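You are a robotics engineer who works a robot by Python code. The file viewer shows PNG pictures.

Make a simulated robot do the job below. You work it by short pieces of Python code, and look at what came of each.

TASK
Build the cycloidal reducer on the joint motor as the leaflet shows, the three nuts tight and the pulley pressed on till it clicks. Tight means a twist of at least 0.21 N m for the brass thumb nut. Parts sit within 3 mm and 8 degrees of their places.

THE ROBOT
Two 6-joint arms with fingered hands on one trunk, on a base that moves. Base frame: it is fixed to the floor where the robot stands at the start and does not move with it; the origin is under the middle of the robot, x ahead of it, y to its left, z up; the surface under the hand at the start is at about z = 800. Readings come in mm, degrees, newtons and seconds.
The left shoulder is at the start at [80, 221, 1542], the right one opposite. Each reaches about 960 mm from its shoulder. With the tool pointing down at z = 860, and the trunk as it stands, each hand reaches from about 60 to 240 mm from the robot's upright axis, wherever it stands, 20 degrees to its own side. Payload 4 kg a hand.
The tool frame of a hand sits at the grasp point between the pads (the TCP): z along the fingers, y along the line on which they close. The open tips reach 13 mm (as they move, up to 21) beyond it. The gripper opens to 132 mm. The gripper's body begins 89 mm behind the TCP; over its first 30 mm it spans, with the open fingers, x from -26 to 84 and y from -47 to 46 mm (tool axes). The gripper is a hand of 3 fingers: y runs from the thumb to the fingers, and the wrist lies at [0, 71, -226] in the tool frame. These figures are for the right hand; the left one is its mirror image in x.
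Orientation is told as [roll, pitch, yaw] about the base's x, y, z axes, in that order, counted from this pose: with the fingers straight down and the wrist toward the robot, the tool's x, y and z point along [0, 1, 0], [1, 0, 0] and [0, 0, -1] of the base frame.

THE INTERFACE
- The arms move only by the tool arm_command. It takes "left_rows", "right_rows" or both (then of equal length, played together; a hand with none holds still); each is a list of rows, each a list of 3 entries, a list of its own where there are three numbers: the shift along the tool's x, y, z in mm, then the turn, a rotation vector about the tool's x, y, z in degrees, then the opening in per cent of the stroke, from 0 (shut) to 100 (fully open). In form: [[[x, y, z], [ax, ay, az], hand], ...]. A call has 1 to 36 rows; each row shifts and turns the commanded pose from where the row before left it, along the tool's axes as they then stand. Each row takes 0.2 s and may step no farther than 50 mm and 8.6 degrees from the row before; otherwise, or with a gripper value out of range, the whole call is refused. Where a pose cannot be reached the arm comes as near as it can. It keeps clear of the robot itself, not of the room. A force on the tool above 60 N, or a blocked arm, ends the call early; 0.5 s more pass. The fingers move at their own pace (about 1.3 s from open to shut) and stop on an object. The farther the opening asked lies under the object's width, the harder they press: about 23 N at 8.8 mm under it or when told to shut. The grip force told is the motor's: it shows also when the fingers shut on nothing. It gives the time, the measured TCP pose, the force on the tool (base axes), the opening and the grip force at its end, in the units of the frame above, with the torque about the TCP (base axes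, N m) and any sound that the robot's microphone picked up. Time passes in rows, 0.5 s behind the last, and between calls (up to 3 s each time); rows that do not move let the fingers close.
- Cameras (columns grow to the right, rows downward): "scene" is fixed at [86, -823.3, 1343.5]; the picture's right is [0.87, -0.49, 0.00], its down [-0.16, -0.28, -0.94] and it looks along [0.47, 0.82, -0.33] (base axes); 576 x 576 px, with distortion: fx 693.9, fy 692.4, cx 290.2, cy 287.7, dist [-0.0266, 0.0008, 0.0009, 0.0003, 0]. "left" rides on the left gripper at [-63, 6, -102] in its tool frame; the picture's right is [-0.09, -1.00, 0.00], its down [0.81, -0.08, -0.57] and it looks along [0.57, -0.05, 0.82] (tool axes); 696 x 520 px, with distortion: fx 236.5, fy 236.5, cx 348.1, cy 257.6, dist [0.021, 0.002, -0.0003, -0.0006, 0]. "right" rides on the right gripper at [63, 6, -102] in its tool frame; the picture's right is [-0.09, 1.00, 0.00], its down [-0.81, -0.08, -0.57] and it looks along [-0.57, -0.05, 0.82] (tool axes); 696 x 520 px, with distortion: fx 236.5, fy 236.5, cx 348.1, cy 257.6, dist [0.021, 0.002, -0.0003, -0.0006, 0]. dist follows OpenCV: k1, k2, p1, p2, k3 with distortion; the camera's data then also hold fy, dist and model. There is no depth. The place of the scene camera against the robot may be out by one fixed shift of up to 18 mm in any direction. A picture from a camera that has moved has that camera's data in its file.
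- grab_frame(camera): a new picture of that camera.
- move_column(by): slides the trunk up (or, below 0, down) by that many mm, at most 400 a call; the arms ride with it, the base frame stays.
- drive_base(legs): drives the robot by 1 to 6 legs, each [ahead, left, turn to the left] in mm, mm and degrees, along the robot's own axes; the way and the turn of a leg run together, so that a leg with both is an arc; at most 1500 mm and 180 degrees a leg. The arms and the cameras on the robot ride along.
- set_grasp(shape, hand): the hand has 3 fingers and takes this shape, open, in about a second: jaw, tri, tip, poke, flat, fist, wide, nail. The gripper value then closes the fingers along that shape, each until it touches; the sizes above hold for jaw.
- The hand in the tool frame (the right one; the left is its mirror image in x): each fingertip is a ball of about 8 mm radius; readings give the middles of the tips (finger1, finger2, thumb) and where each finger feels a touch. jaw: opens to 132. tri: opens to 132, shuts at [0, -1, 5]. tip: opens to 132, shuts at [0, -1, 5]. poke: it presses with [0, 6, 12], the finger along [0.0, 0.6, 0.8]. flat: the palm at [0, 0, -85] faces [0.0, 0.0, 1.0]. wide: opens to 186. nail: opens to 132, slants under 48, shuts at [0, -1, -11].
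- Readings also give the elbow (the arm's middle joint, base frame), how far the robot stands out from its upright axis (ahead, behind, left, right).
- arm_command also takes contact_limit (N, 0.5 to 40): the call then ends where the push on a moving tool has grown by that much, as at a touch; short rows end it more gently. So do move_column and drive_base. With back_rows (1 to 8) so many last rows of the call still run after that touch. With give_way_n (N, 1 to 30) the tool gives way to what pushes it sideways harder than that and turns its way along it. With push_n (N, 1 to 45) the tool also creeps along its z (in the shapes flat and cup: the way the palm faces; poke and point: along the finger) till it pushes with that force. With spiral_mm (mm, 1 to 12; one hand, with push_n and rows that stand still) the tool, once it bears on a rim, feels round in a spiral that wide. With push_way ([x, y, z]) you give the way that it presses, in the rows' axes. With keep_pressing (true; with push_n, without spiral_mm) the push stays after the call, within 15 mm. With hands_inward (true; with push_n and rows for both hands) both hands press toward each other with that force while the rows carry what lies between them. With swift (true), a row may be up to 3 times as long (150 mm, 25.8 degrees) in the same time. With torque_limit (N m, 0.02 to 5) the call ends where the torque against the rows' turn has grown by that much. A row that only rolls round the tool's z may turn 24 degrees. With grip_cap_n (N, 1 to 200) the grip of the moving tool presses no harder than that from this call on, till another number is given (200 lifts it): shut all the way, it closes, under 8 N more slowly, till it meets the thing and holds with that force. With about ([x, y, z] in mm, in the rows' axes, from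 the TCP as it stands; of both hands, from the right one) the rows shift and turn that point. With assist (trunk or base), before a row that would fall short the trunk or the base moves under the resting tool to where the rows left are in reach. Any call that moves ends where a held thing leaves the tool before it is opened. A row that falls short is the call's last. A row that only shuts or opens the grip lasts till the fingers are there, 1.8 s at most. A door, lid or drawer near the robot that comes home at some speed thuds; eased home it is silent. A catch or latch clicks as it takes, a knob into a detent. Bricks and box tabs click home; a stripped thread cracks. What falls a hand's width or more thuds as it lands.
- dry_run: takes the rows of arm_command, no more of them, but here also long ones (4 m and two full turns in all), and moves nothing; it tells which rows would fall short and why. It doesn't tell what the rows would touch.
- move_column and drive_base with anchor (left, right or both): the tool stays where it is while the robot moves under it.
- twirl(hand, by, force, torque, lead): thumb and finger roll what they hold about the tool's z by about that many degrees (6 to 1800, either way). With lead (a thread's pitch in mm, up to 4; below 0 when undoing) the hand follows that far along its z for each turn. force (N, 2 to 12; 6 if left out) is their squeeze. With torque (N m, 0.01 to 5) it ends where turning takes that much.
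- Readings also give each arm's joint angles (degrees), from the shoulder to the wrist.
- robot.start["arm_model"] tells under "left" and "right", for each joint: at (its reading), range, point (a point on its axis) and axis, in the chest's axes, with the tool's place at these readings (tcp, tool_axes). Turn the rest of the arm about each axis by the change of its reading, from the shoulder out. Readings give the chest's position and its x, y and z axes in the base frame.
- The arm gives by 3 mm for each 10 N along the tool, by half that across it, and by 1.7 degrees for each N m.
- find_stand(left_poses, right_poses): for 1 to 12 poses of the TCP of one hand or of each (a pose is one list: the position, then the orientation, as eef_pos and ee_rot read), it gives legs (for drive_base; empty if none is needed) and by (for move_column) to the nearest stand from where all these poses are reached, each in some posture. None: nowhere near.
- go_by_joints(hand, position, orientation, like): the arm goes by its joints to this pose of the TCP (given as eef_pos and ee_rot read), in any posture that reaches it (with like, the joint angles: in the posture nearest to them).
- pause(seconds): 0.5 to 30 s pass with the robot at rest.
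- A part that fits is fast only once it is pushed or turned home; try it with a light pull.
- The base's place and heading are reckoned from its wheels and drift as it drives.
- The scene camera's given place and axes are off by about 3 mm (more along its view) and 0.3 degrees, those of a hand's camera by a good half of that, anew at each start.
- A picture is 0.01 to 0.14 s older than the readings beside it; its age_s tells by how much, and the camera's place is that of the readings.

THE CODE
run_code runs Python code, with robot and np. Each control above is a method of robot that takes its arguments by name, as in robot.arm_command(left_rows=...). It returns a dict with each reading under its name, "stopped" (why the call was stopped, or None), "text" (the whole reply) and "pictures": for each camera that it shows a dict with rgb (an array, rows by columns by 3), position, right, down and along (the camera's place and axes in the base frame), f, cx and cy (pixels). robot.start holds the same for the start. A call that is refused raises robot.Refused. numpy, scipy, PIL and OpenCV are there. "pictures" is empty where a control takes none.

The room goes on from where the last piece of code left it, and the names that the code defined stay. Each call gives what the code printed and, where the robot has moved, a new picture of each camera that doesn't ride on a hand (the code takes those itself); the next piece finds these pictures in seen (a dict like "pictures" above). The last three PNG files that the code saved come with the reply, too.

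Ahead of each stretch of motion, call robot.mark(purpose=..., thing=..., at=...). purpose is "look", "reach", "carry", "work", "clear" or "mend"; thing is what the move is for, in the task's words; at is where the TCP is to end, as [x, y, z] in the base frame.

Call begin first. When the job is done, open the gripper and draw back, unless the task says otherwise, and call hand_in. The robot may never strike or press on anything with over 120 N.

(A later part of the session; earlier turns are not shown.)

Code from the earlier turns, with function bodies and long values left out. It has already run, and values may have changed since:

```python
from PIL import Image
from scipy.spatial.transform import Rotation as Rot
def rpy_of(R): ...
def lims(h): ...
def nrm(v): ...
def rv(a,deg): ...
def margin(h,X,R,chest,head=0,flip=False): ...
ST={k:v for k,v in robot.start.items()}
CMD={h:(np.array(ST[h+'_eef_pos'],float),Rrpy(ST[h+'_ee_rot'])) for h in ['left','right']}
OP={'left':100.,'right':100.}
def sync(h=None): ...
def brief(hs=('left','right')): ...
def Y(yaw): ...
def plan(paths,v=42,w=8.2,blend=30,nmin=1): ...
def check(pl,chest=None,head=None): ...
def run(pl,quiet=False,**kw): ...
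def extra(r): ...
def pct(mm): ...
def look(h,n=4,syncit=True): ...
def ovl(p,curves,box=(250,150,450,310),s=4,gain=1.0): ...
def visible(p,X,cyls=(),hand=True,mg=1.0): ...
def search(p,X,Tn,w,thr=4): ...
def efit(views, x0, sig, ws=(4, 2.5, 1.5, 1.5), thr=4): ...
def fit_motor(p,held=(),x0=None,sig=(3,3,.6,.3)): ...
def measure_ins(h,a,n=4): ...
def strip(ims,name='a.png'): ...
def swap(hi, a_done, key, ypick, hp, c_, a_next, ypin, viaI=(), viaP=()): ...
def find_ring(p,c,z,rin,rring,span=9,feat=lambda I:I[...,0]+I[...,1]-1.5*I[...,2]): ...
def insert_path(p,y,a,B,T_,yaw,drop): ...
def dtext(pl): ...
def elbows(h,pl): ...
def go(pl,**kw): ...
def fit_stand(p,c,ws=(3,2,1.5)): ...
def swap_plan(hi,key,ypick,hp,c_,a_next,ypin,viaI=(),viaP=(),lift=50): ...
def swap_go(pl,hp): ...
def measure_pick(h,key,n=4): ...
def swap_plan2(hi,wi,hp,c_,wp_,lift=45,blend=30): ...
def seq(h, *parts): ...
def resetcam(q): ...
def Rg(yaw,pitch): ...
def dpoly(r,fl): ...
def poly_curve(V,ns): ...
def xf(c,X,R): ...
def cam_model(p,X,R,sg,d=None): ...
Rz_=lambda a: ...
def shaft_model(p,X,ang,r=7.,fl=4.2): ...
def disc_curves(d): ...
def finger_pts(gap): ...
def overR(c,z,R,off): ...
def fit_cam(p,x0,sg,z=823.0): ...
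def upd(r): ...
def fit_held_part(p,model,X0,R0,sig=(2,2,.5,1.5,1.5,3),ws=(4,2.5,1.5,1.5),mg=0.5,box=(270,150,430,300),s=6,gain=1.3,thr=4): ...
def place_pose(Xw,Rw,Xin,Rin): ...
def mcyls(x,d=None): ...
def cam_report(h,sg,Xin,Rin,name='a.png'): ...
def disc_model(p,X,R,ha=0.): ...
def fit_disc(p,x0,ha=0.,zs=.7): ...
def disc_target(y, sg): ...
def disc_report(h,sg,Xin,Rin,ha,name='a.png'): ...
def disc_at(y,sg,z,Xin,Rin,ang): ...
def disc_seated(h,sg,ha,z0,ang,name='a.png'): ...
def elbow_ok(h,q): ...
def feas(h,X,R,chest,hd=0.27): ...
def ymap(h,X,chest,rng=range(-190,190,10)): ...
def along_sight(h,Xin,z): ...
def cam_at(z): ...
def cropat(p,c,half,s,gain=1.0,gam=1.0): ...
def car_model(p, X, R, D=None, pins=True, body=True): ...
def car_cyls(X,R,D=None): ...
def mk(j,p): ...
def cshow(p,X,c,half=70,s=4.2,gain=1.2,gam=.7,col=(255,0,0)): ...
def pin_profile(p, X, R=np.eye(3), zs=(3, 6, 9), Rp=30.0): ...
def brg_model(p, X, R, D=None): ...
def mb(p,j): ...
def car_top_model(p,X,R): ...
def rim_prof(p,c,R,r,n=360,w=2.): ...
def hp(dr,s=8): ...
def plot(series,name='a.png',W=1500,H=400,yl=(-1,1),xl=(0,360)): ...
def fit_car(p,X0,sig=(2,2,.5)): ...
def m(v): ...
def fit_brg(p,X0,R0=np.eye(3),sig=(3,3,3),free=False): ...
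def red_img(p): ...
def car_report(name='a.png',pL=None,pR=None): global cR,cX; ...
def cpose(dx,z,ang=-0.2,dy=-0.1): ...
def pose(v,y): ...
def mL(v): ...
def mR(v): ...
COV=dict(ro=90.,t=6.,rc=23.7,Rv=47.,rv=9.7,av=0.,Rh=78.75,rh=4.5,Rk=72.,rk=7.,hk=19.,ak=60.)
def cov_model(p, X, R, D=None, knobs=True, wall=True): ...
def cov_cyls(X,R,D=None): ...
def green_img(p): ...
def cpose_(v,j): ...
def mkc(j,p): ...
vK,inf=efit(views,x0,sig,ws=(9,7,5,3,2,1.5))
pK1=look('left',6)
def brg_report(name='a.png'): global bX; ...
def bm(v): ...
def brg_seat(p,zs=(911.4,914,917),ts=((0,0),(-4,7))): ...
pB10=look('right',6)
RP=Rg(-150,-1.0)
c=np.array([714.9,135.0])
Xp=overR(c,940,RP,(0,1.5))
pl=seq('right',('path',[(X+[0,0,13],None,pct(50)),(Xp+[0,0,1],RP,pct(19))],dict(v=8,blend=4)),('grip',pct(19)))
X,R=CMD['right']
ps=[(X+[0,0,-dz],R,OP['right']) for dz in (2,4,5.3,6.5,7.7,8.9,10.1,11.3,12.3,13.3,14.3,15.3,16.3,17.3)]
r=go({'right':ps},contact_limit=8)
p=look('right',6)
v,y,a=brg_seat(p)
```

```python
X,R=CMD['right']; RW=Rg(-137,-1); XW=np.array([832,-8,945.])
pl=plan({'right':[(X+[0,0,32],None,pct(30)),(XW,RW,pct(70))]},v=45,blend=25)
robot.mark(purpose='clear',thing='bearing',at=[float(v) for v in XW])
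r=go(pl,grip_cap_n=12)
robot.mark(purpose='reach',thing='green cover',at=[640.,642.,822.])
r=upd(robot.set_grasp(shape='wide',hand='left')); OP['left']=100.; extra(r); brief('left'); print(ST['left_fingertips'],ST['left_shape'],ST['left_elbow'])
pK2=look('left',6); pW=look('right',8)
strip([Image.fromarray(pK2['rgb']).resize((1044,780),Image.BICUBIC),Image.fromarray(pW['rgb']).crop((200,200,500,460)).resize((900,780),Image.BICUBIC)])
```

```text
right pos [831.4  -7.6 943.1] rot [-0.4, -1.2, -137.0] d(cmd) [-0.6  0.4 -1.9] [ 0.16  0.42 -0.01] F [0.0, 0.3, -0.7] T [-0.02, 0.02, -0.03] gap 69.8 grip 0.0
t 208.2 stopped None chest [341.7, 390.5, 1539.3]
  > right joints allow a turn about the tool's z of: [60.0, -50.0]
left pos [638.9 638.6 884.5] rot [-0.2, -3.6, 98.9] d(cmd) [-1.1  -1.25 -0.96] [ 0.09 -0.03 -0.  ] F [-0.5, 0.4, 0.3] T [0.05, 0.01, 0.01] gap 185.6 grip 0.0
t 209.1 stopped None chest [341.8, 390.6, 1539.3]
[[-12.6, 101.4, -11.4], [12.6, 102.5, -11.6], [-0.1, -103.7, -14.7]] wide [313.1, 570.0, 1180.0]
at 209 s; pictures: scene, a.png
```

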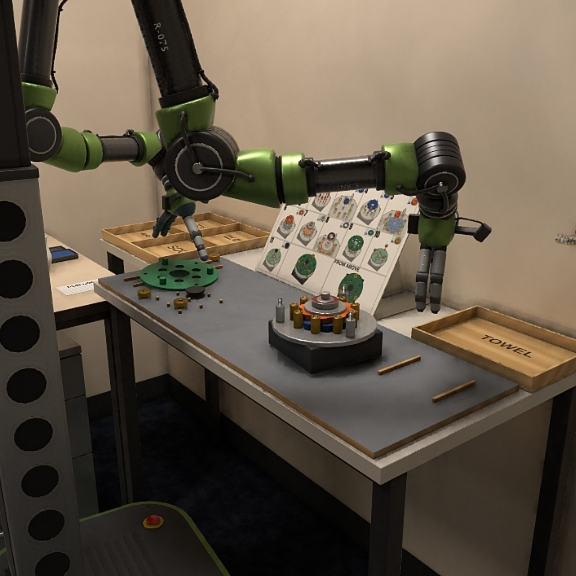

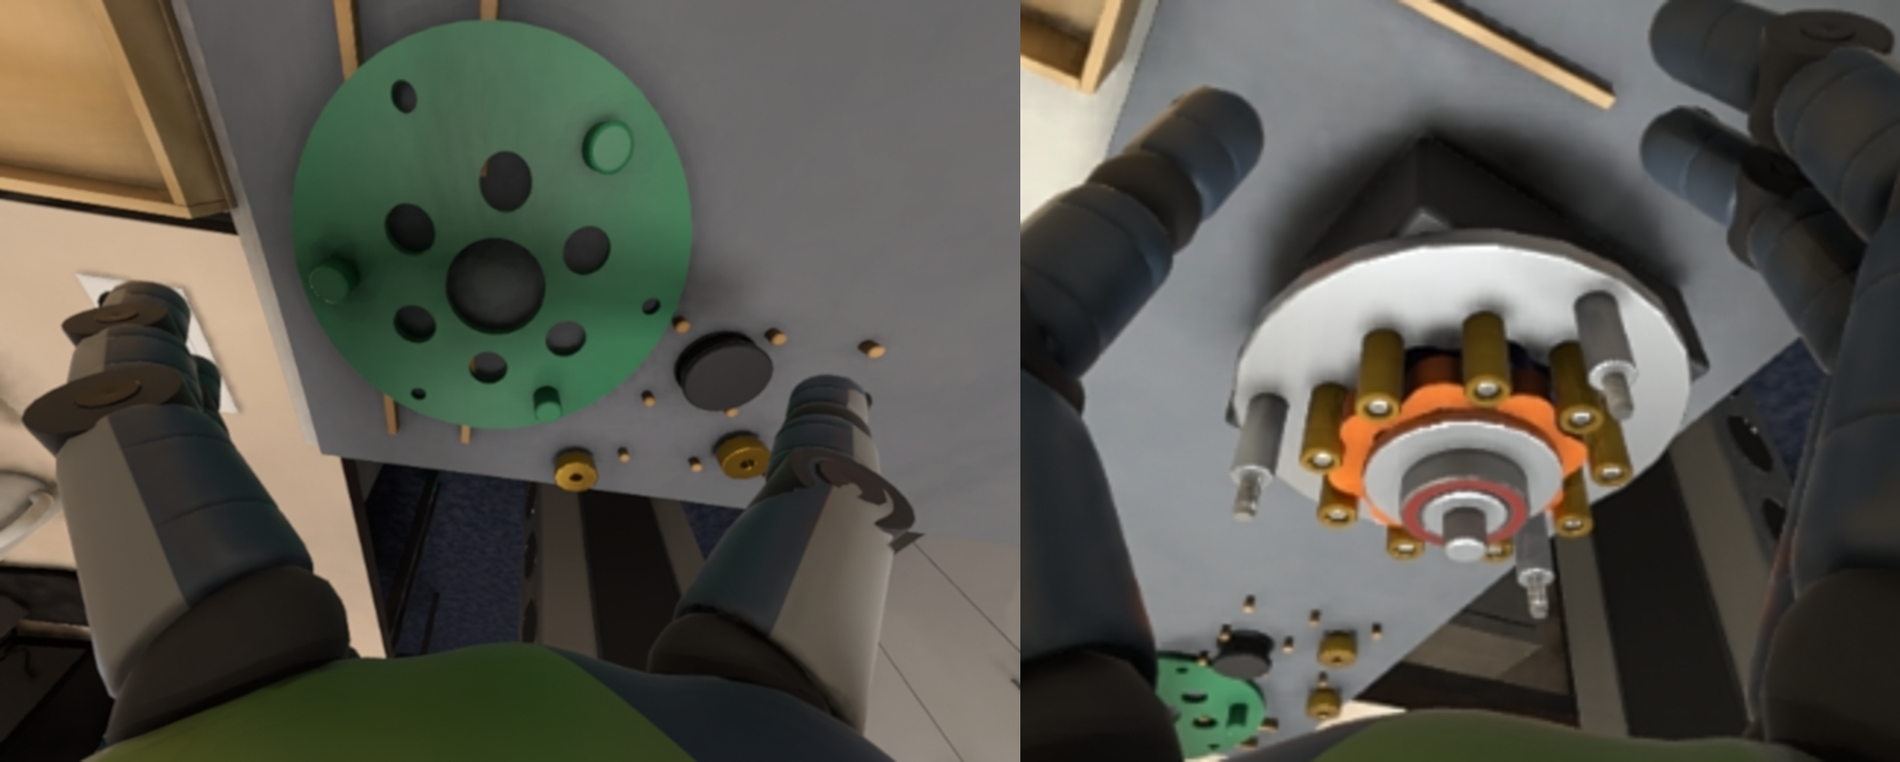

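```python
def fit_cov(p,X0,R0,sig=(3,3,2,2,2,2),ws=(5,3,2,1.5),extra_vis=None,mg=3,show=None):
    q=green_img(p)
    def pose(v): return X0+v[:3],Rot.from_rotvec(np.radians([v[4],v[5],0])).as_matrix()@R0@Rz_(v[3])
    m=lambda v:cov_model(p,*pose(v),wall=False)
    def vis(v,Q):
        ok=visible(p,Q,cov_cyls(*pose(v)),mg=mg)
        return ok if extra_vis is None else ok&extra_vis(Q)
    v,inf=efit([(q,m,vis)],np.zeros(6),sig,ws=ws); X,R=pose(v)
    print('cover',X,'rpy',Rot.from_matrix(R).as_euler('ZYX',degrees=True)[0].round(2),'normal',R[:,2],inf['n'],inf['med'],'sd',inf['sd'])
    return X,R,ovl(p,[(m(v)[0][inf['D'][0][0]],(255,0,0))],(0,0,696,440),2.4,1.2)
RK0=Rot.from_rotvec(np.radians([vK[4],vK[5],0])).as_matrix()@Rz_(vK[3])
KX,KR,a=fit_cov(pK1,vK[:3],RK0); KX,KR,a=fit_cov(pK2,vK[:3],RK0); a.save('a.png')
def knob(X,R,k): a=np.radians(60+120*k); return X+R@[COV['Rk']*np.cos(a),COV['Rk']*np.sin(a),0]
ch=np.array(ST['chest position'])
for k in range(3):
    B=knob(KX,KR,k); print(k,B,'yaw',np.degrees(np.arctan2(*(KX-B)[1::-1])).round(1),'L',ymap('left',B+[0,0,15],ch),ymap('left',B+[0,0,110],ch),'R',ymap('right',B+[0,0,15],ch))
for a_ in (90.6,210.6,-29.4):
    B=np.array([714.3+71.75*np.cos(np.radians(a_)),135+71.75*np.sin(np.radians(a_)),921.]); print(a_,B,'L',ymap('left',B,ch),ymap('left',B+[0,0,35],ch),'R',ymap('right',B,ch))
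```

```text
cover [637.07 651.27 824.37] rpy -82.38 normal [ 0.01 -0.08  1.  ] 276 0.13 sd [0.02 0.03 0.06 0.03 0.07 0.07]
cover [635.98 650.7  824.22] rpy -82.37 normal [ 0.01 -0.08  1.  ] 285 0.13 sd [0.02 0.03 0.06 0.03 0.07 0.07]
0 [702.32 623.5  821.42] yaw 157.7 L [[-190, -190], [-170, -40], [50, 170]] [[-190, -190], [-170, -70], [80, 170]] R [[-190, -130], [-110, -40], [150, 180]]
1 [626.49 721.59 829.85] yaw -82.4 L [[-130, -20], [80, 140]] [[-120, -50], [110, 120]] R [[-160, -120], [-100, -70]]
2 [579.14 607.   821.38] yaw 37.6 L [[-190, -190], [-170, -40], [40, 80], [160, 170]] [[-190, -190], [-170, -80], [160, 170]] R [[-190, -120], [-100, 180]]
90.6 [713.55 206.75 921.  ] L [[-190, -100], [-10, 110], [140, 180]] [[-190, -120], [10, 110], [140, 180]] R [[-190, -180], [-160, -70], [80, 180]]
210.6 [652.54  98.48 921.  ] L [[-190, -130], [0, 100], [130, 180]] [[-190, -100], [-30, 100], [130, 180]] R [[-130, -90], [60, 150]]
-29.4 [776.81  99.78 921.  ] L [[-190, -170], [60, 110], [140, 180]] [[-190, -150], [40, 110], [140, 180]] R [[-180, -80], [60, 160], [180, 180]]
at 209 s; pictures: a.png
```

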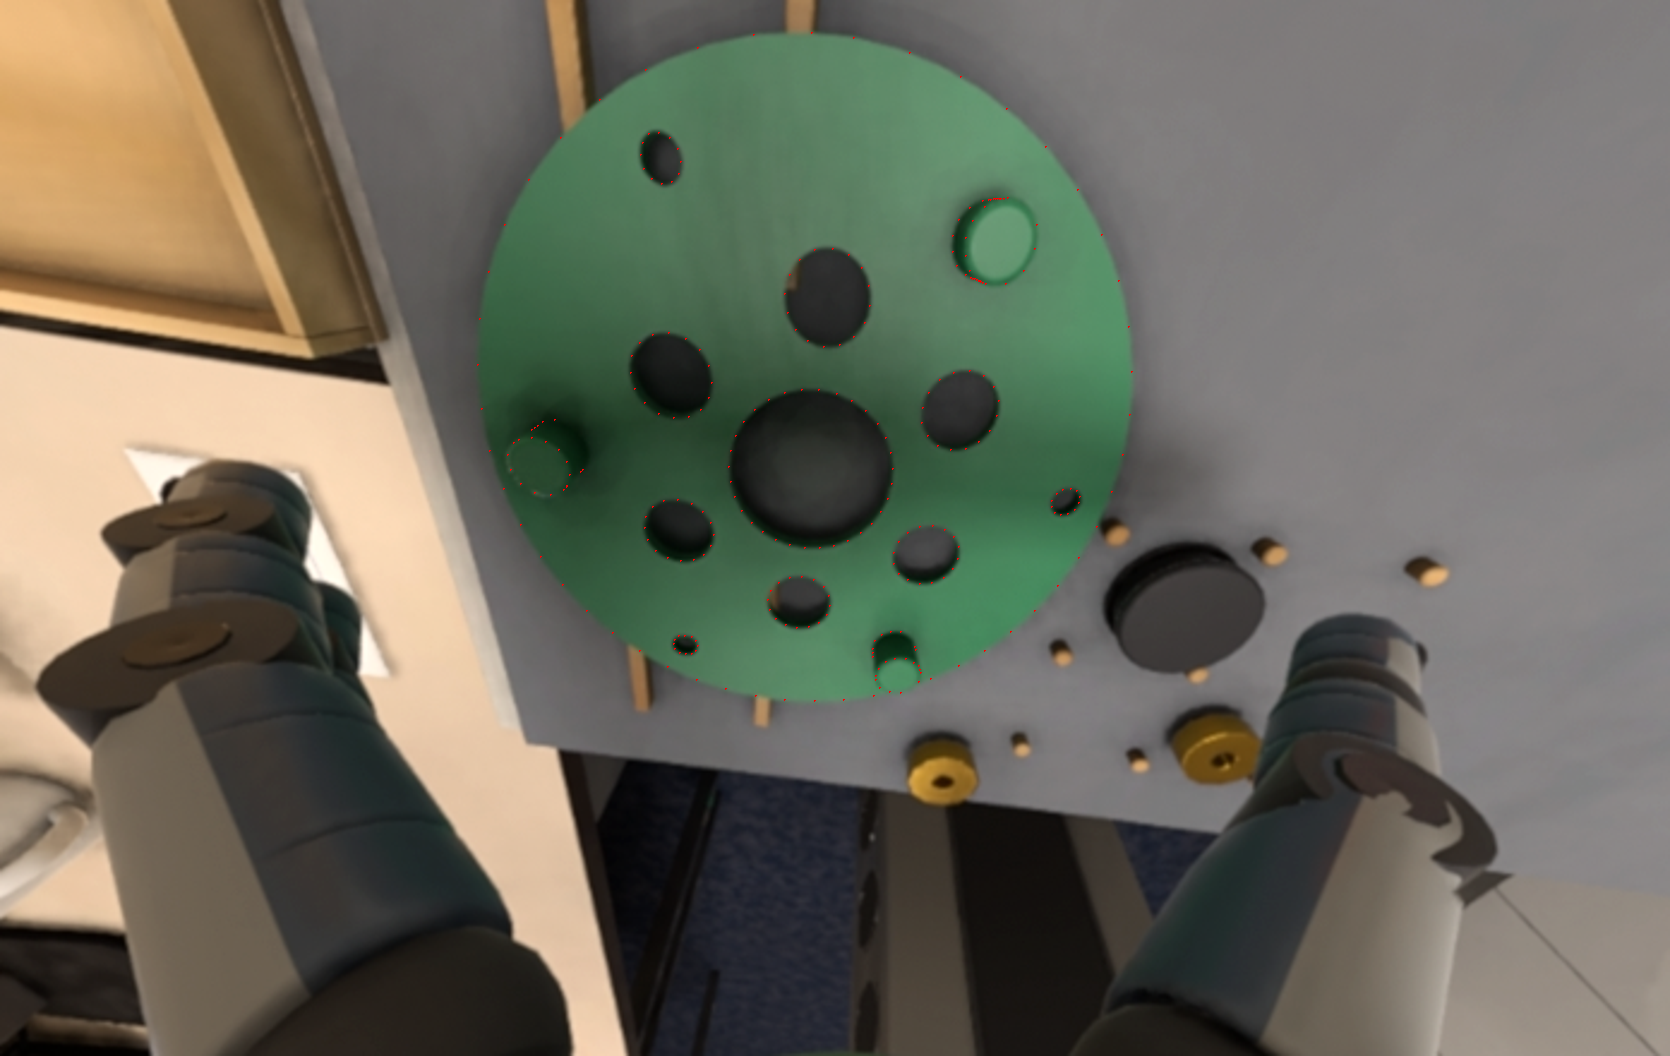

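```python
print(lims('left'))
def show(h,X,yaw,ch=None):
    ch=np.array(ST['chest position']) if ch is None else ch
    m,q=margin(h,np.array(X,float),Y(yaw),ch,.3); print(np.round(X),yaw,'margin',round(m),np.round(q) if q is not None else None,'elbow',None if q is None else np.round(elbow_ok(h,q)))
print(ST['left_joint angles'])
for X,y in [([702,623,836],157.7),([702,623,940],157.7),([740,400,950],154),([765,200,950],152),([777,100,950],150.6),([777,100,921],150.6),([777,100,921],130),([777,100,921],110),([700,400,950],100),([660,200,950],50),([652,98,950],30.6),([652,98,921],30.6),([579,607,836],37.6),([579,607,880],37.6),([600,450,940],35),([630,250,950],33)]: show('left',X,y)
```

```text
(array([-107.,  -66.,    2., -164., -115., -172.]), array([107., 124., 147., 164., 115., 172.]))
[21.4, -22.8, 0.0, 108.3, 35.6, -93.7, 76.8]
[702 623 836] 157.7 margin 39 [ 10. -21.  98.  29. -45. 133.] elbow 44.0
[702 623 940] 157.7 margin 29 [ 10. -24. 118.  23. -60. 142.] elbow 38.0
[740 400 950] 154 margin 2 [ -35.  -10.  108.   -6.  -59. -170.] elbow 107.0
[765 200 950] 152 margin 21 [ -53.   14.   80.  -18.  -59. -151.] elbow 140.0
[777 100 950] 150.6 margin 29 [ -58.   31.   55.  -23.  -52. -143.] elbow 179.0
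[777 100 921] 150.6 margin 32 [ -58.   32.   47.  -25.  -46. -140.] elbow 184.0
[777 100 921] 130 margin 0 [ -56.   31.   50.   -5.  -41. -172.] elbow 187.0
[777 100 921] 110 margin 17 [-53.  31.  49.  16. -43. 155.] elbow 197.0
[700 400 950] 100 margin 38 [-28. -11. 109.  32. -74. 125.] elbow 103.0
[660 200 950] 50 margin 28 [-51.  12.  83.  39. -87. 102.] elbow 136.0
[652  98 950] 30.6 margin 27 [-58.  31.  55.  40. -88.  86.] elbow 178.0
[652  98 921] 30.6 margin 32 [-58.  32.  48.  41. -83.  83.] elbow 182.0
[579 607 836] 37.6 margin 3 [  10.  -21.   98.   19. -112.   29.] elbow 43.0
[579 607 880] 37.6 margin -4 [  10.  -23.  107.   20. -119.   32.] elbow 40.0
[600 450 940] 35 margin 3 [ -27.  -17.  112.   38. -112.   71.] elbow 102.0
[630 250 950] 33 margin 15 [ -50.    6.   91.   41. -100.   89.] elbow 122.0
at 209 s; pictures: none, as the robot has not moved
```

```python
def knob_pose(X,R,k,h,pitch=-1.5,off=(0,2.3)):
    # TCP pose with the knob's axis in the grip, ball centres h over the plate
    B=knob(X,R,k); n=R[:,2]; y=nrm(X-B); z=-n; Rt=np.c_[np.cross(y,z),y,z]@rv([1,0,0],pitch)
    return B+n*h-Rt@[off[0],off[1],4.4],Rt
XK,RK=knob_pose(KX,KR,0,30.)
print(XK,rpy_of(RK))
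robot.mark(purpose='reach',thing='green cover',at=[float(v) for v in knob_pose(KX,KR,0,10)[0]])
r=upd(robot.set_grasp(shape='tip',hand='left')); OP['left']=100.; sync('left')
X,R=CMD['left']
pl=plan({'left':[(XK+[-5,0,22],RK,pct(22)),(XK,RK,pct(20))]},v=30,blend=15); check(pl)
r=go(pl,grip_cap_n=18)
pK3=look('left',6); KX,KR,a=fit_cov(pK3,KX,KR); a.save('a.png')
print('knob in tool',pK3['R'].T@(knob(KX,KR,0)+KR[:,2]*15-pK3['X']),pK3['R'].T@KR[:,2],ST['left_fingertips'])
```

```text
[704.9  619.91 855.55] [ -3.92  -3.73 157.81]
left 10 margins [24, 30, 36, 38, 38, 39, 39, 30, 26, 27] end q [  3.51 -21.13 101.86  16.76 -47.62 144.79]
NOT RUN: left hand would fall short: row 3, 4, 5, 6, 7, 8 (row 3: the arm would meet the robot's body; short by 6.0 mm and 5.0 degrees; another posture of the arm reaches the last pose; with assist the robot looks for a place from which the rows are in reach)
Traceback (most recent call last):
  File "code128", line 11, in <module>
    r=go(pl,grip_cap_n=18)
  File "code43", line 4, in go
    if not t.startswith('every row is in reach'): print('NOT RUN:',t); raise RuntimeError('dry run')
                                                                       ^^^^^^^^^^^^^^^^^^^^^^^^^^^^^
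RuntimeError: dry run
at 210 s; pictures: scene
```

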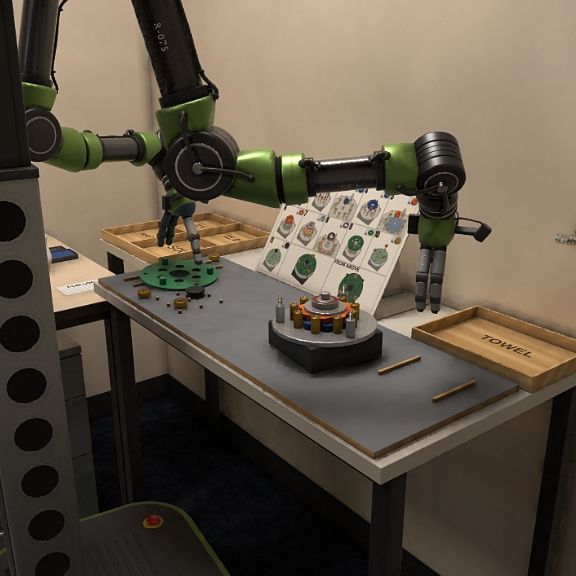

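```python
X,R=CMD['left']
def elb(pl,h='left'):
    ch=np.array(ST['chest position']); out=[]
    for X_,R_,o in pl[h]:
        m,q=margin(h,X_,R_,ch,.3); out.append(round(elbow_ok(h,q)) if q is not None else None)
    return out
opts={'a':[([700,622,880],Rg(112,-3.6),pct(70)),(XK+[0,0,12],RK,pct(22)),(XK,RK,pct(20))],
      'b':[([710,605,880],Rg(118,-3.6),pct(70)),(XK+[3,-5,12],RK,pct(22)),(XK,RK,pct(20))],
      'c':[([715,590,878],Rg(120,-3.6),pct(70)),(XK+[5,-12,10],Rg(150,-3.6),pct(22)),(XK,RK,pct(20))]}
PL={}
for k,w in opts.items():
    PL[k]=plan({'left':w},v=30,blend=20); print(k,len(PL[k]['left']),elb(PL[k]),dtext(PL[k]))
print(elb(pl))
```

```text
a 11 [28, 39, 50, 55, 51, 49, 48, 49, 51, 54, 54] every row is in reach
b 10 [29, 42, 55, 58, 55, 54, 54, 55, 56, 54] every row is in reach
c 10 [29, 42, 55, 63, 61, 58, 56, 55, 54, 54] every row is in reach
[22, 23, 25, 29, 33, 38, 44, 50, 53, 54]
at 210 s; pictures: scene
```

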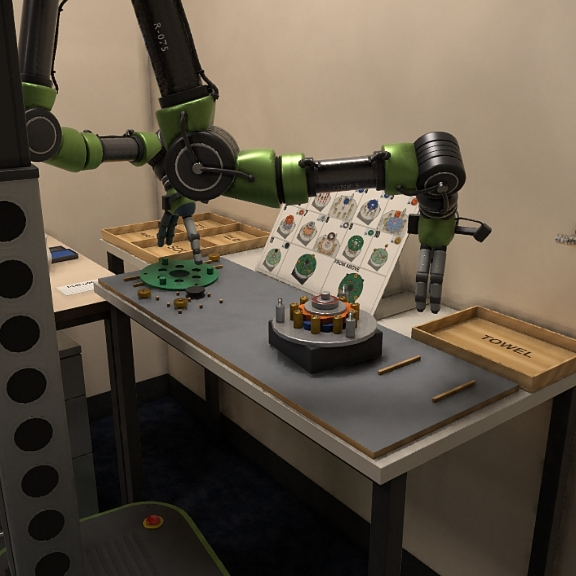

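```python
r=go(PL['b'],grip_cap_n=18)
pK3=look('left',6); KX,KR,a=fit_cov(pK3,KX,KR); a.save('a.png')
print('knob in tool',pK3['R'].T@(knob(KX,KR,0)+KR[:,2]*15-pK3['X']),pK3['R'].T@KR[:,2],ST['left_fingertips'])
```

```text
left pos [705.2 622.4 856.4] rot [-3.9, -3.9, 157.9] d(cmd) [0.3  2.49 0.85] [0.05 0.16 0.09] F [-0.4, 0.3, -0.1] T [-0.04, -0.03, 0.01] gap 24.7 grip 5.1
t 212.5 stopped None chest [342.0, 390.6, 1539.3]
  > left joints allow a turn about the tool's z of: [110.0, -10.0]
cover [636.69 651.2  824.57] rpy -82.37 normal [ 0.01 -0.08  1.  ] 160 0.15 sd [0.05 0.03 0.08 0.04 0.06 0.06]
knob in tool [ 1.5   0.74 20.44] [ 0.    0.03 -1.  ] [[-12.2, 18.3, 5.3], [12.3, 19.3, 4.6], [-0.2, -19.0, 3.1]]
at 213 s; pictures: scene, a.png
```

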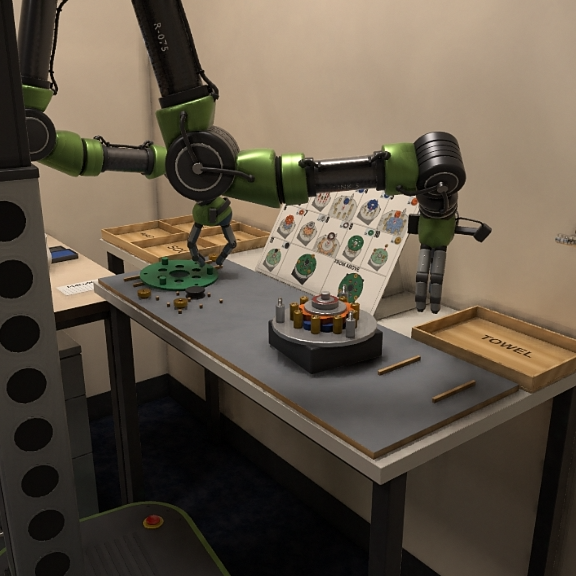

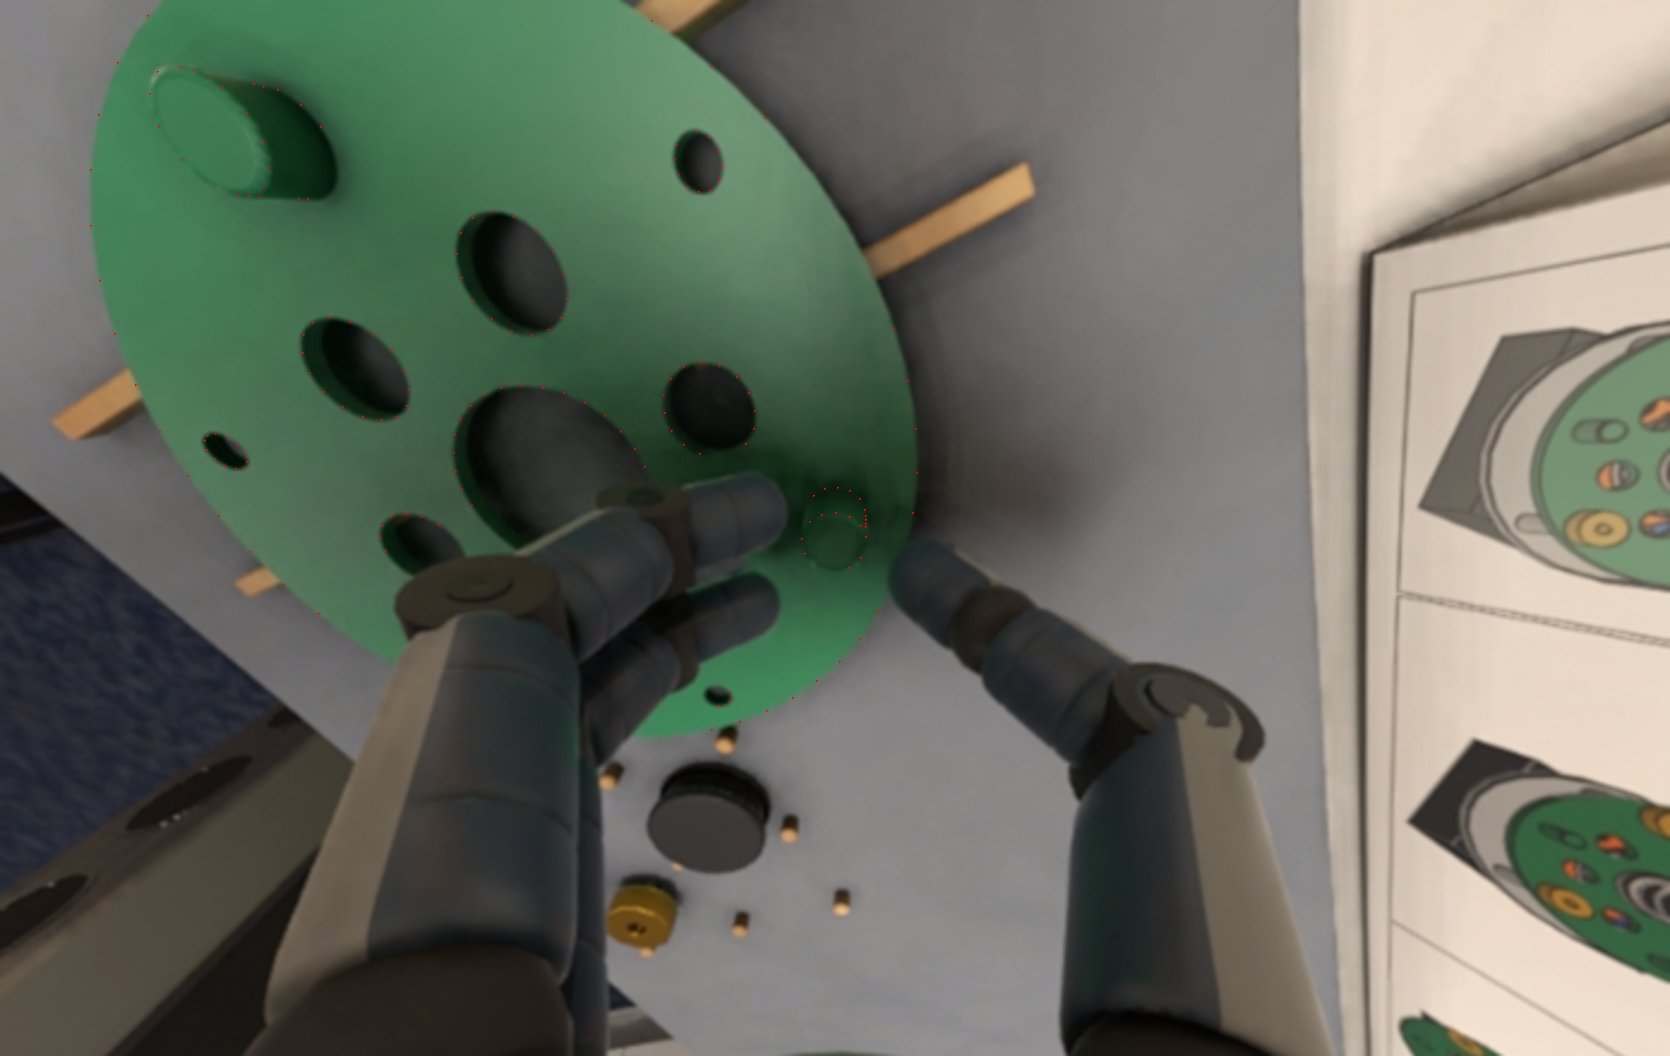

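```python
XK,RK=knob_pose(KX,KR,0,10.)
kX=RK.T@(KX-XK); kR=RK.T@KR; print(kX)
def cover_carry(X0,R0,Xe,Re,kX,kR,zc=934.):
    a0=Rot.from_matrix(R0).as_euler('ZYX',degrees=True)[0]; a1=Rot.from_matrix(Re).as_euler('ZYX',degrees=True)[0]
    da=(a1-a0)%360-360; T0=Rot.from_matrix(R0@Rz_(-a0)).as_rotvec(); T1=Rot.from_matrix(Re@Rz_(-a1)).as_rotvec(); W=[]
    for t in np.linspace(0,1,21)[1:]:
        c=X0+(Xe-X0)*t; c[0]+=22*np.sin(np.pi*t); s=min(1,t/.55); c[2]=X0[2]+(zc-X0[2])*(1-(1-s)**2)
        if t>.9: c[2]=zc+(Xe[2]-zc)*((t-.9)/.1)**2
        R=Rot.from_rotvec(T0+(T1-T0)*t).as_matrix()@Rz_(a0+da*t); W.append((*place_pose(c,R,kX,kR),None))
    return W
W=cover_carry(KX+[0,0,22],Rz_(-82.4),np.array([714.3,135,928.]),Rz_(150.6),kX,kR)
pl=plan({'left':W},v=40,blend=8); check(pl); print(elb(pl),dtext(pl)); print(np.round([q[0] for q in pl['left']]))
```

```text
[ 0.   73.76 16.27]
left 18 margins [30, 31, 30, 30, 31, 32, 34, 37, 41, 40, 39, 36, 34, 32, 30, 29, 28, 28] end q [-59.23  30.77  54.12  38.81 -86.4   86.46]
[55, 64, 76, 86, 94, 101, 105, 109, 113, 117, 122, 128, 135, 144, 154, 164, 172, 176] every row is in reach
[[707. 604. 867.]
 [711. 570. 884.]
 [713. 535. 898.]
 [715. 499. 911.]
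 [715. 462. 922.]
 [714. 425. 932.]
 [711. 389. 939.]
 [708. 354. 944.]
 [703. 320. 947.]
 [697. 288. 948.]
 [691. 258. 948.]
 [684. 228. 948.]
 [677. 200. 948.]
 [669. 173. 948.]
 [663. 148. 948.]
 [656. 123. 947.]
 [652. 105. 944.]
 [650.  97. 942.]]
at 213 s; pictures: scene
```

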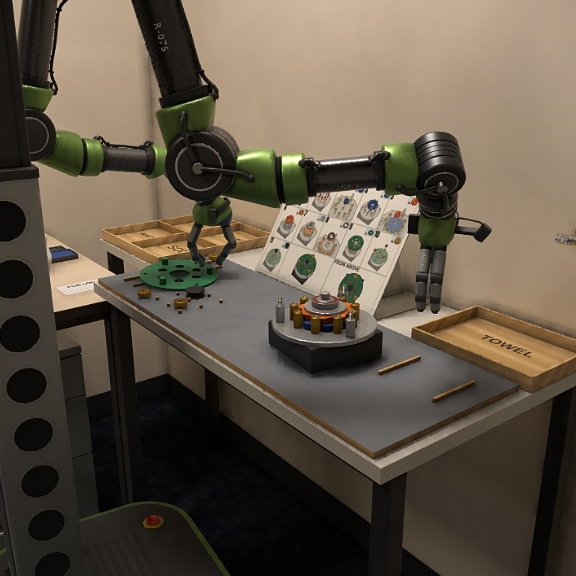

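```python
XK,RK=knob_pose(KX,KR,0,13.)
X,R=CMD['left']
pl=plan({'left':[(knob_pose(KX,KR,0,23.)[0],RK,pct(20)),(XK,RK,pct(17))]},v=9,blend=3)
r=go(pl,contact_limit=3)
pK4=look('left',6); KX,KR,a=fit_cov(pK4,KX,KR); a.crop((400,200,1300,800)).save('a.png')
print('knob foot in tool',pK4['R'].T@(knob(KX,KR,0)-pK4['X']),pK4['R'].T@KR[:,2],ST['left_fingertips'])
```

```text
left pos [705.  620.5 837.9] rot [-3.9, -3.9, 157.8] d(cmd) [-0.47 -1.23 -0.89] [-0.02  0.05 -0.02] F [-0.5, 0.7, -0.2] T [0.01, -0.01, 0.0] gap 16.5 grip 0.0
t 213.7 stopped None chest [342.0, 390.6, 1539.3]
  > left joints allow a turn about the tool's z of: [120.0, -10.0]
cover [636.94 650.79 823.98] rpy -82.36 normal [ 0.01 -0.08  1.  ] 146 0.19 sd [0.05 0.03 0.07 0.04 0.07 0.05]
knob foot in tool [-1.09  1.72 16.84] [ 0.    0.03 -1.  ] [[-12.2, 16.0, 6.3], [11.9, 17.0, 6.4], [0.5, -17.8, 4.6]]
at 214 s; pictures: scene, a.png
```

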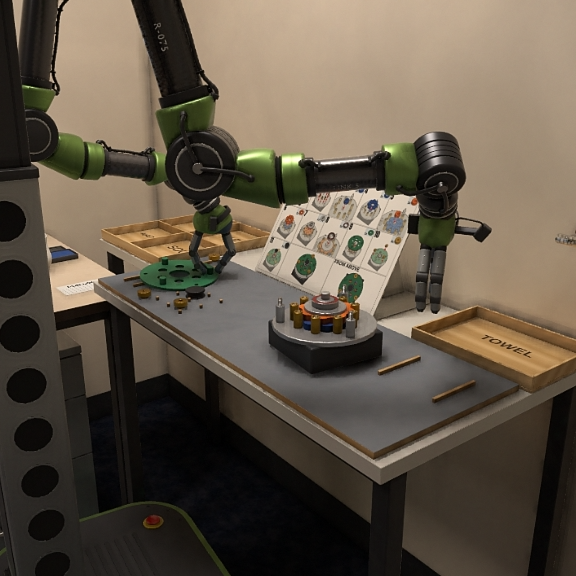

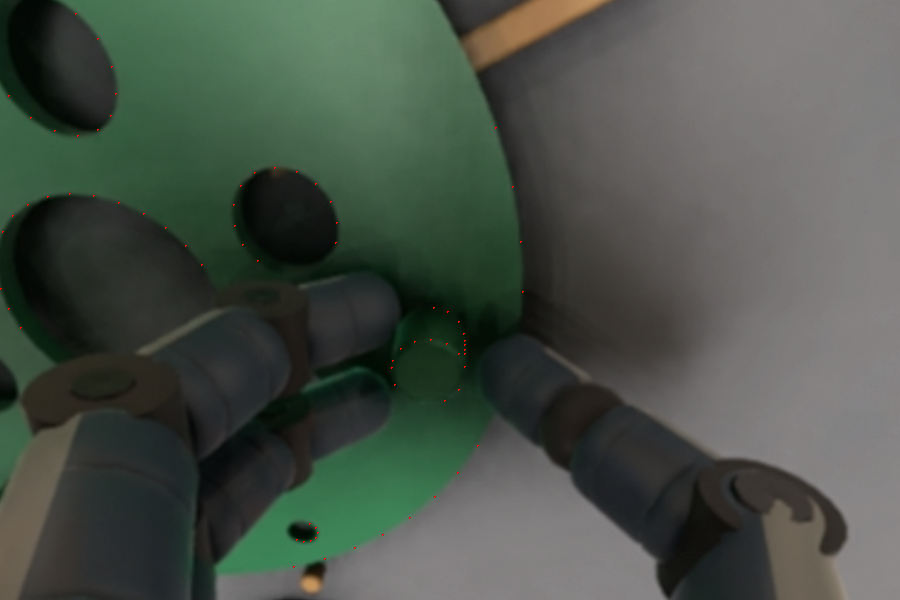

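```python
X,R=CMD['left']; X2=X+R@[-0.9,0,0]
r=run({'left':[(X2,R,pct(11.5)),(X2,R,pct(11.5)),(X2,R,pct(11.5)),(X2,R,pct(11.5)),(X2,R,0.)]},push_n=2.5,grip_cap_n=18); extra(r)
pK5=look('left',6); KX,KR,a=fit_cov(pK5,KX,KR); a.crop((400,200,1300,800)).save('a.png')
def inhand(p,X,R):
    n=p['R'].T@R[:,2]; f=p['R'].T@(knob(X,R,0)-p['X']); T=np.array(ST['left_fingertips'])
    print('knob foot in tool',f,'sag',np.degrees(np.arctan2(n[1],-n[2])).round(2),'roll',np.degrees(np.arctan2(n[0],-n[2])).round(2),'ball heights',(T-f)@n,'tips',T.tolist(),'touch',ST['left_touch'])
inhand(pK5,KX,KR)
```

```text
left pos [706.5 621.9 835.8] rot [-3.9, -3.9, 157.9] d(cmd) [0. 0. 0.] [0. 0. 0.] F [0.4, 0.1, -0.7] T [-0.01, 0.04, 0.01] gap 11.3 grip 18.0
t 216.2 stopped None chest [342.2, 390.5, 1539.2]
  > left joints allow a turn about the tool's z of: [120.0, -10.0]
cover [637.58 650.88 824.48] rpy -82.29 normal [ 0.01 -0.08  1.  ] 133 0.21 sd [0.05 0.03 0.07 0.04 0.09 0.05]
knob foot in tool [-0.12  2.39 14.14] sag 1.72 roll 0.15 ball heights [10.82 10.35 12.12] tips [[-12.0, 9.8, 3.5], [12.1, 8.7, 4.0], [-0.5, -11.4, 1.6]] touch [[-7.0, 7.8, 4.1], [6.4, 5.6, 3.8], [0.3, -5.6, 1.8]]
at 216 s; pictures: scene, a.png
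```

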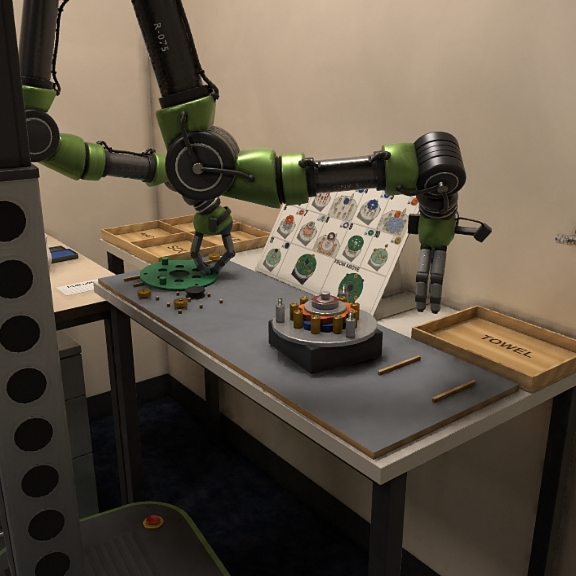

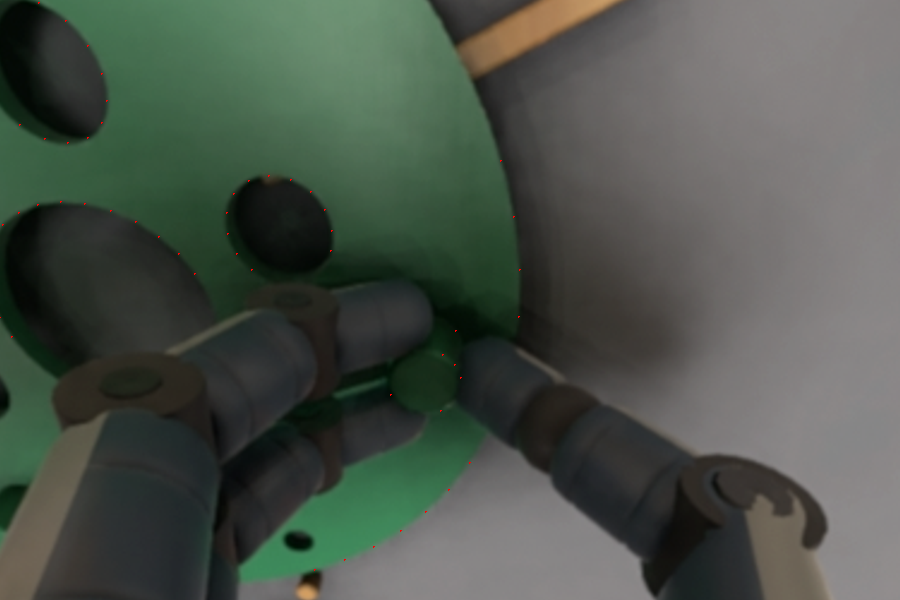

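```python
kX=pK5['R'].T@(KX-pK5['X']); kR=pK5['R'].T@KR
X,R=CMD['left']
R1=Rz_(-82.3)@kR.T@rv([1,0,0],-4.0)
pl=plan({'left':[(X+[0,0,10],R@rv([1,0,0],-1.8),None),(X+[0,0,24],R1,None)]},v=9,w=2,blend=3); print(len(pl['left']))
robot.mark(purpose='carry',thing='green cover',at=[650.,97.,921.])
r=go(pl)
def cov_inhand(p,show='a.png',guess=(0,2,4,7,10),ev=None):
    global kX,kR
    q=green_img(p); best=None
    for g in guess:
        Rg_=rv([1,0,0],g); piv=np.array([0,2.3,4.]); X0=p['X']+p['R']@(piv+Rg_@(kX-piv)); R0=p['R']@Rg_@kR
        m=lambda X,R:cov_model(p,X,R,wall=False)
        Q,T=m(X0,R0); ok=visible(p,Q,cov_cyls(X0,R0),mg=3); qq,n,wt=search(q,Q[ok],T[ok],2.,6); sc=wt.sum()
        if best is None or sc>best[0]: best=(sc,g,X0,R0)
    X,R,a=fit_cov(p,best[2],best[3],sig=(2,2,3,2,3,3),ws=(8,5,3,2,1.5),extra_vis=ev)
    kX=p['R'].T@(X-p['X']); kR=p['R'].T@R; inhand(p,X,R)
    if show: a.save(show)
    return X,R,a
pK6=look('left',6); KX,KR,a=cov_inhand(pK6)
```

```text
5
left pos [705.7 620.9 860. ] rot [-0.1, -5.3, 157.6] d(cmd) [-0.95 -0.62  0.33] [ 0.07 -0.48 -0.08] F [0.3, 0.4, -1.2] T [-0.06, -0.13, -0.04] gap 9.6 grip 18.0
t 217.6 stopped None chest [342.2, 390.7, 1539.3]
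  > left joints allow a turn about the tool's z of: [100.0, -10.0]
cover [637.28 650.14 836.59] rpy -83.34 normal [-0.1   0.05  0.99] 149 0.21 sd [0.06 0.03 0.09 0.04 0.06 0.05]
knob foot in tool [-0.31  2.05 15.49] sag 11.5 roll -0.43 ball heights [11.45 13.45 10.8 ] tips [[-12.2, 10.9, 5.7], [11.7, 10.0, 3.3], [-0.5, -9.6, 2.1]] touch [[-7.9, 8.0, 4.0], [7.1, 6.9, 3.6], [0.0, -6.2, 6.3]]
at 218 s; pictures: scene, a.png
```

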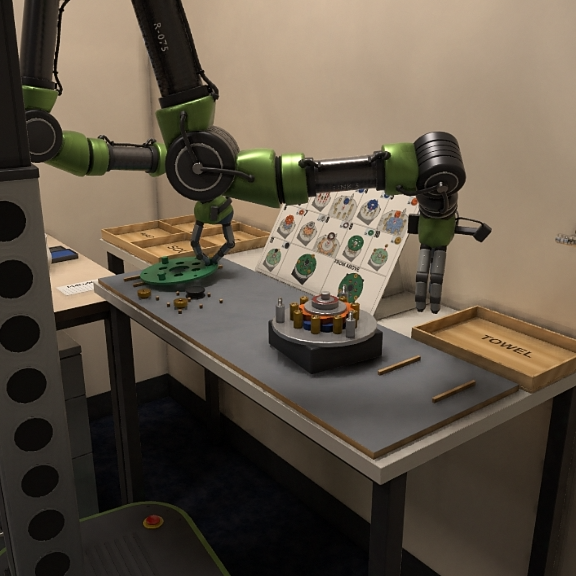

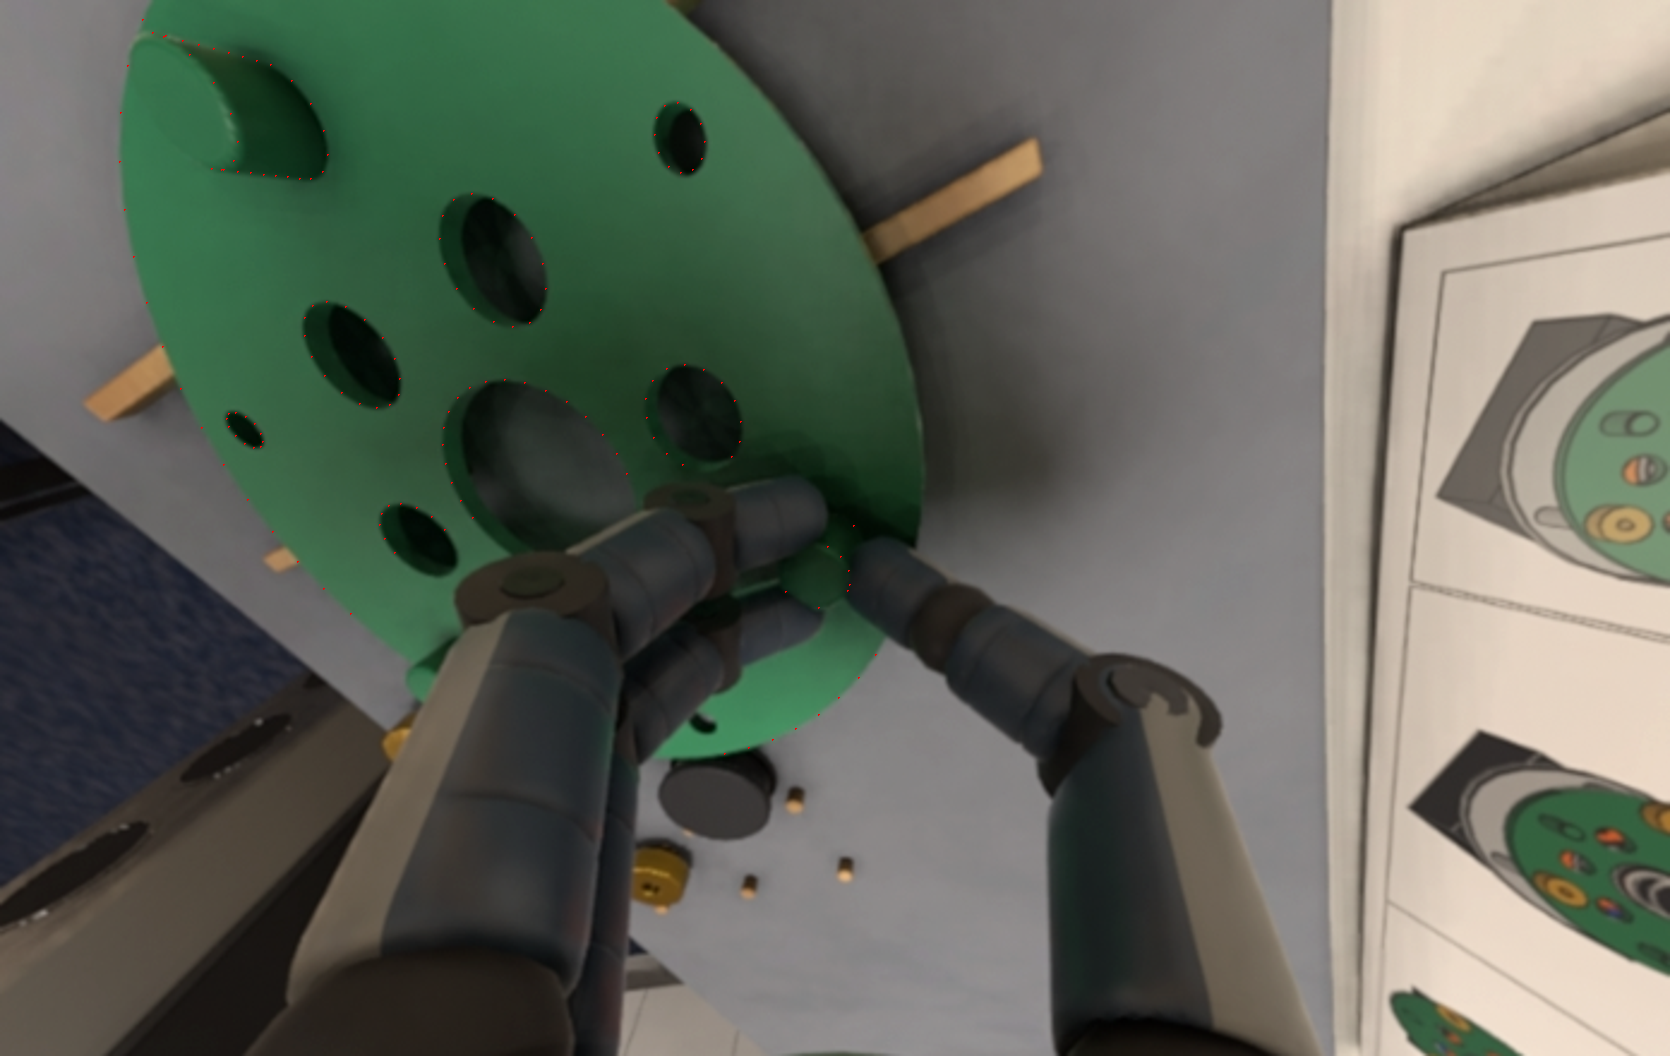

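```python
X,R=CMD['left']
R1=Rz_(-83.3)@kR.T
pl=plan({'left':[(X+[0,0,1],R1,None)]},v=9,w=2.5); print(len(pl['left']))
r=go(pl)
pK7=look('left',6); KX,KR,a=cov_inhand(pK7)
```

```text
3
left pos [705.2 621.3 860.2] rot [-0.6, -11.6, 157.6] d(cmd) [-0.74  0.86 -0.38] [0.19 0.02 0.03] F [-0.1, 0.9, -2.5] T [-0.07, -0.13, -0.03] gap 9.7 grip 17.4
t 218.6 stopped None chest [340.3, 391.1, 1541.0]
  > left joints allow a turn about the tool's z of: [90.0, -10.0]
cover [634.93 651.73 845.44] rpy -83.47 normal [ 0.   -0.01  1.  ] 152 0.22 sd [0.07 0.03 0.08 0.04 0.06 0.05]
knob foot in tool [-0.28  1.91 15.53] sag 11.3 roll -0.28 ball heights [11.46 11.8  10.92] tips [[-12.2, 10.9, 5.7], [12.0, 9.2, 4.9], [-0.5, -9.6, 2.1]] touch [[-7.8, 7.8, 3.7], [6.5, 6.9, 3.3], [-0.2, -6.0, 6.0]]
at 219 s; pictures: scene, a.png
```

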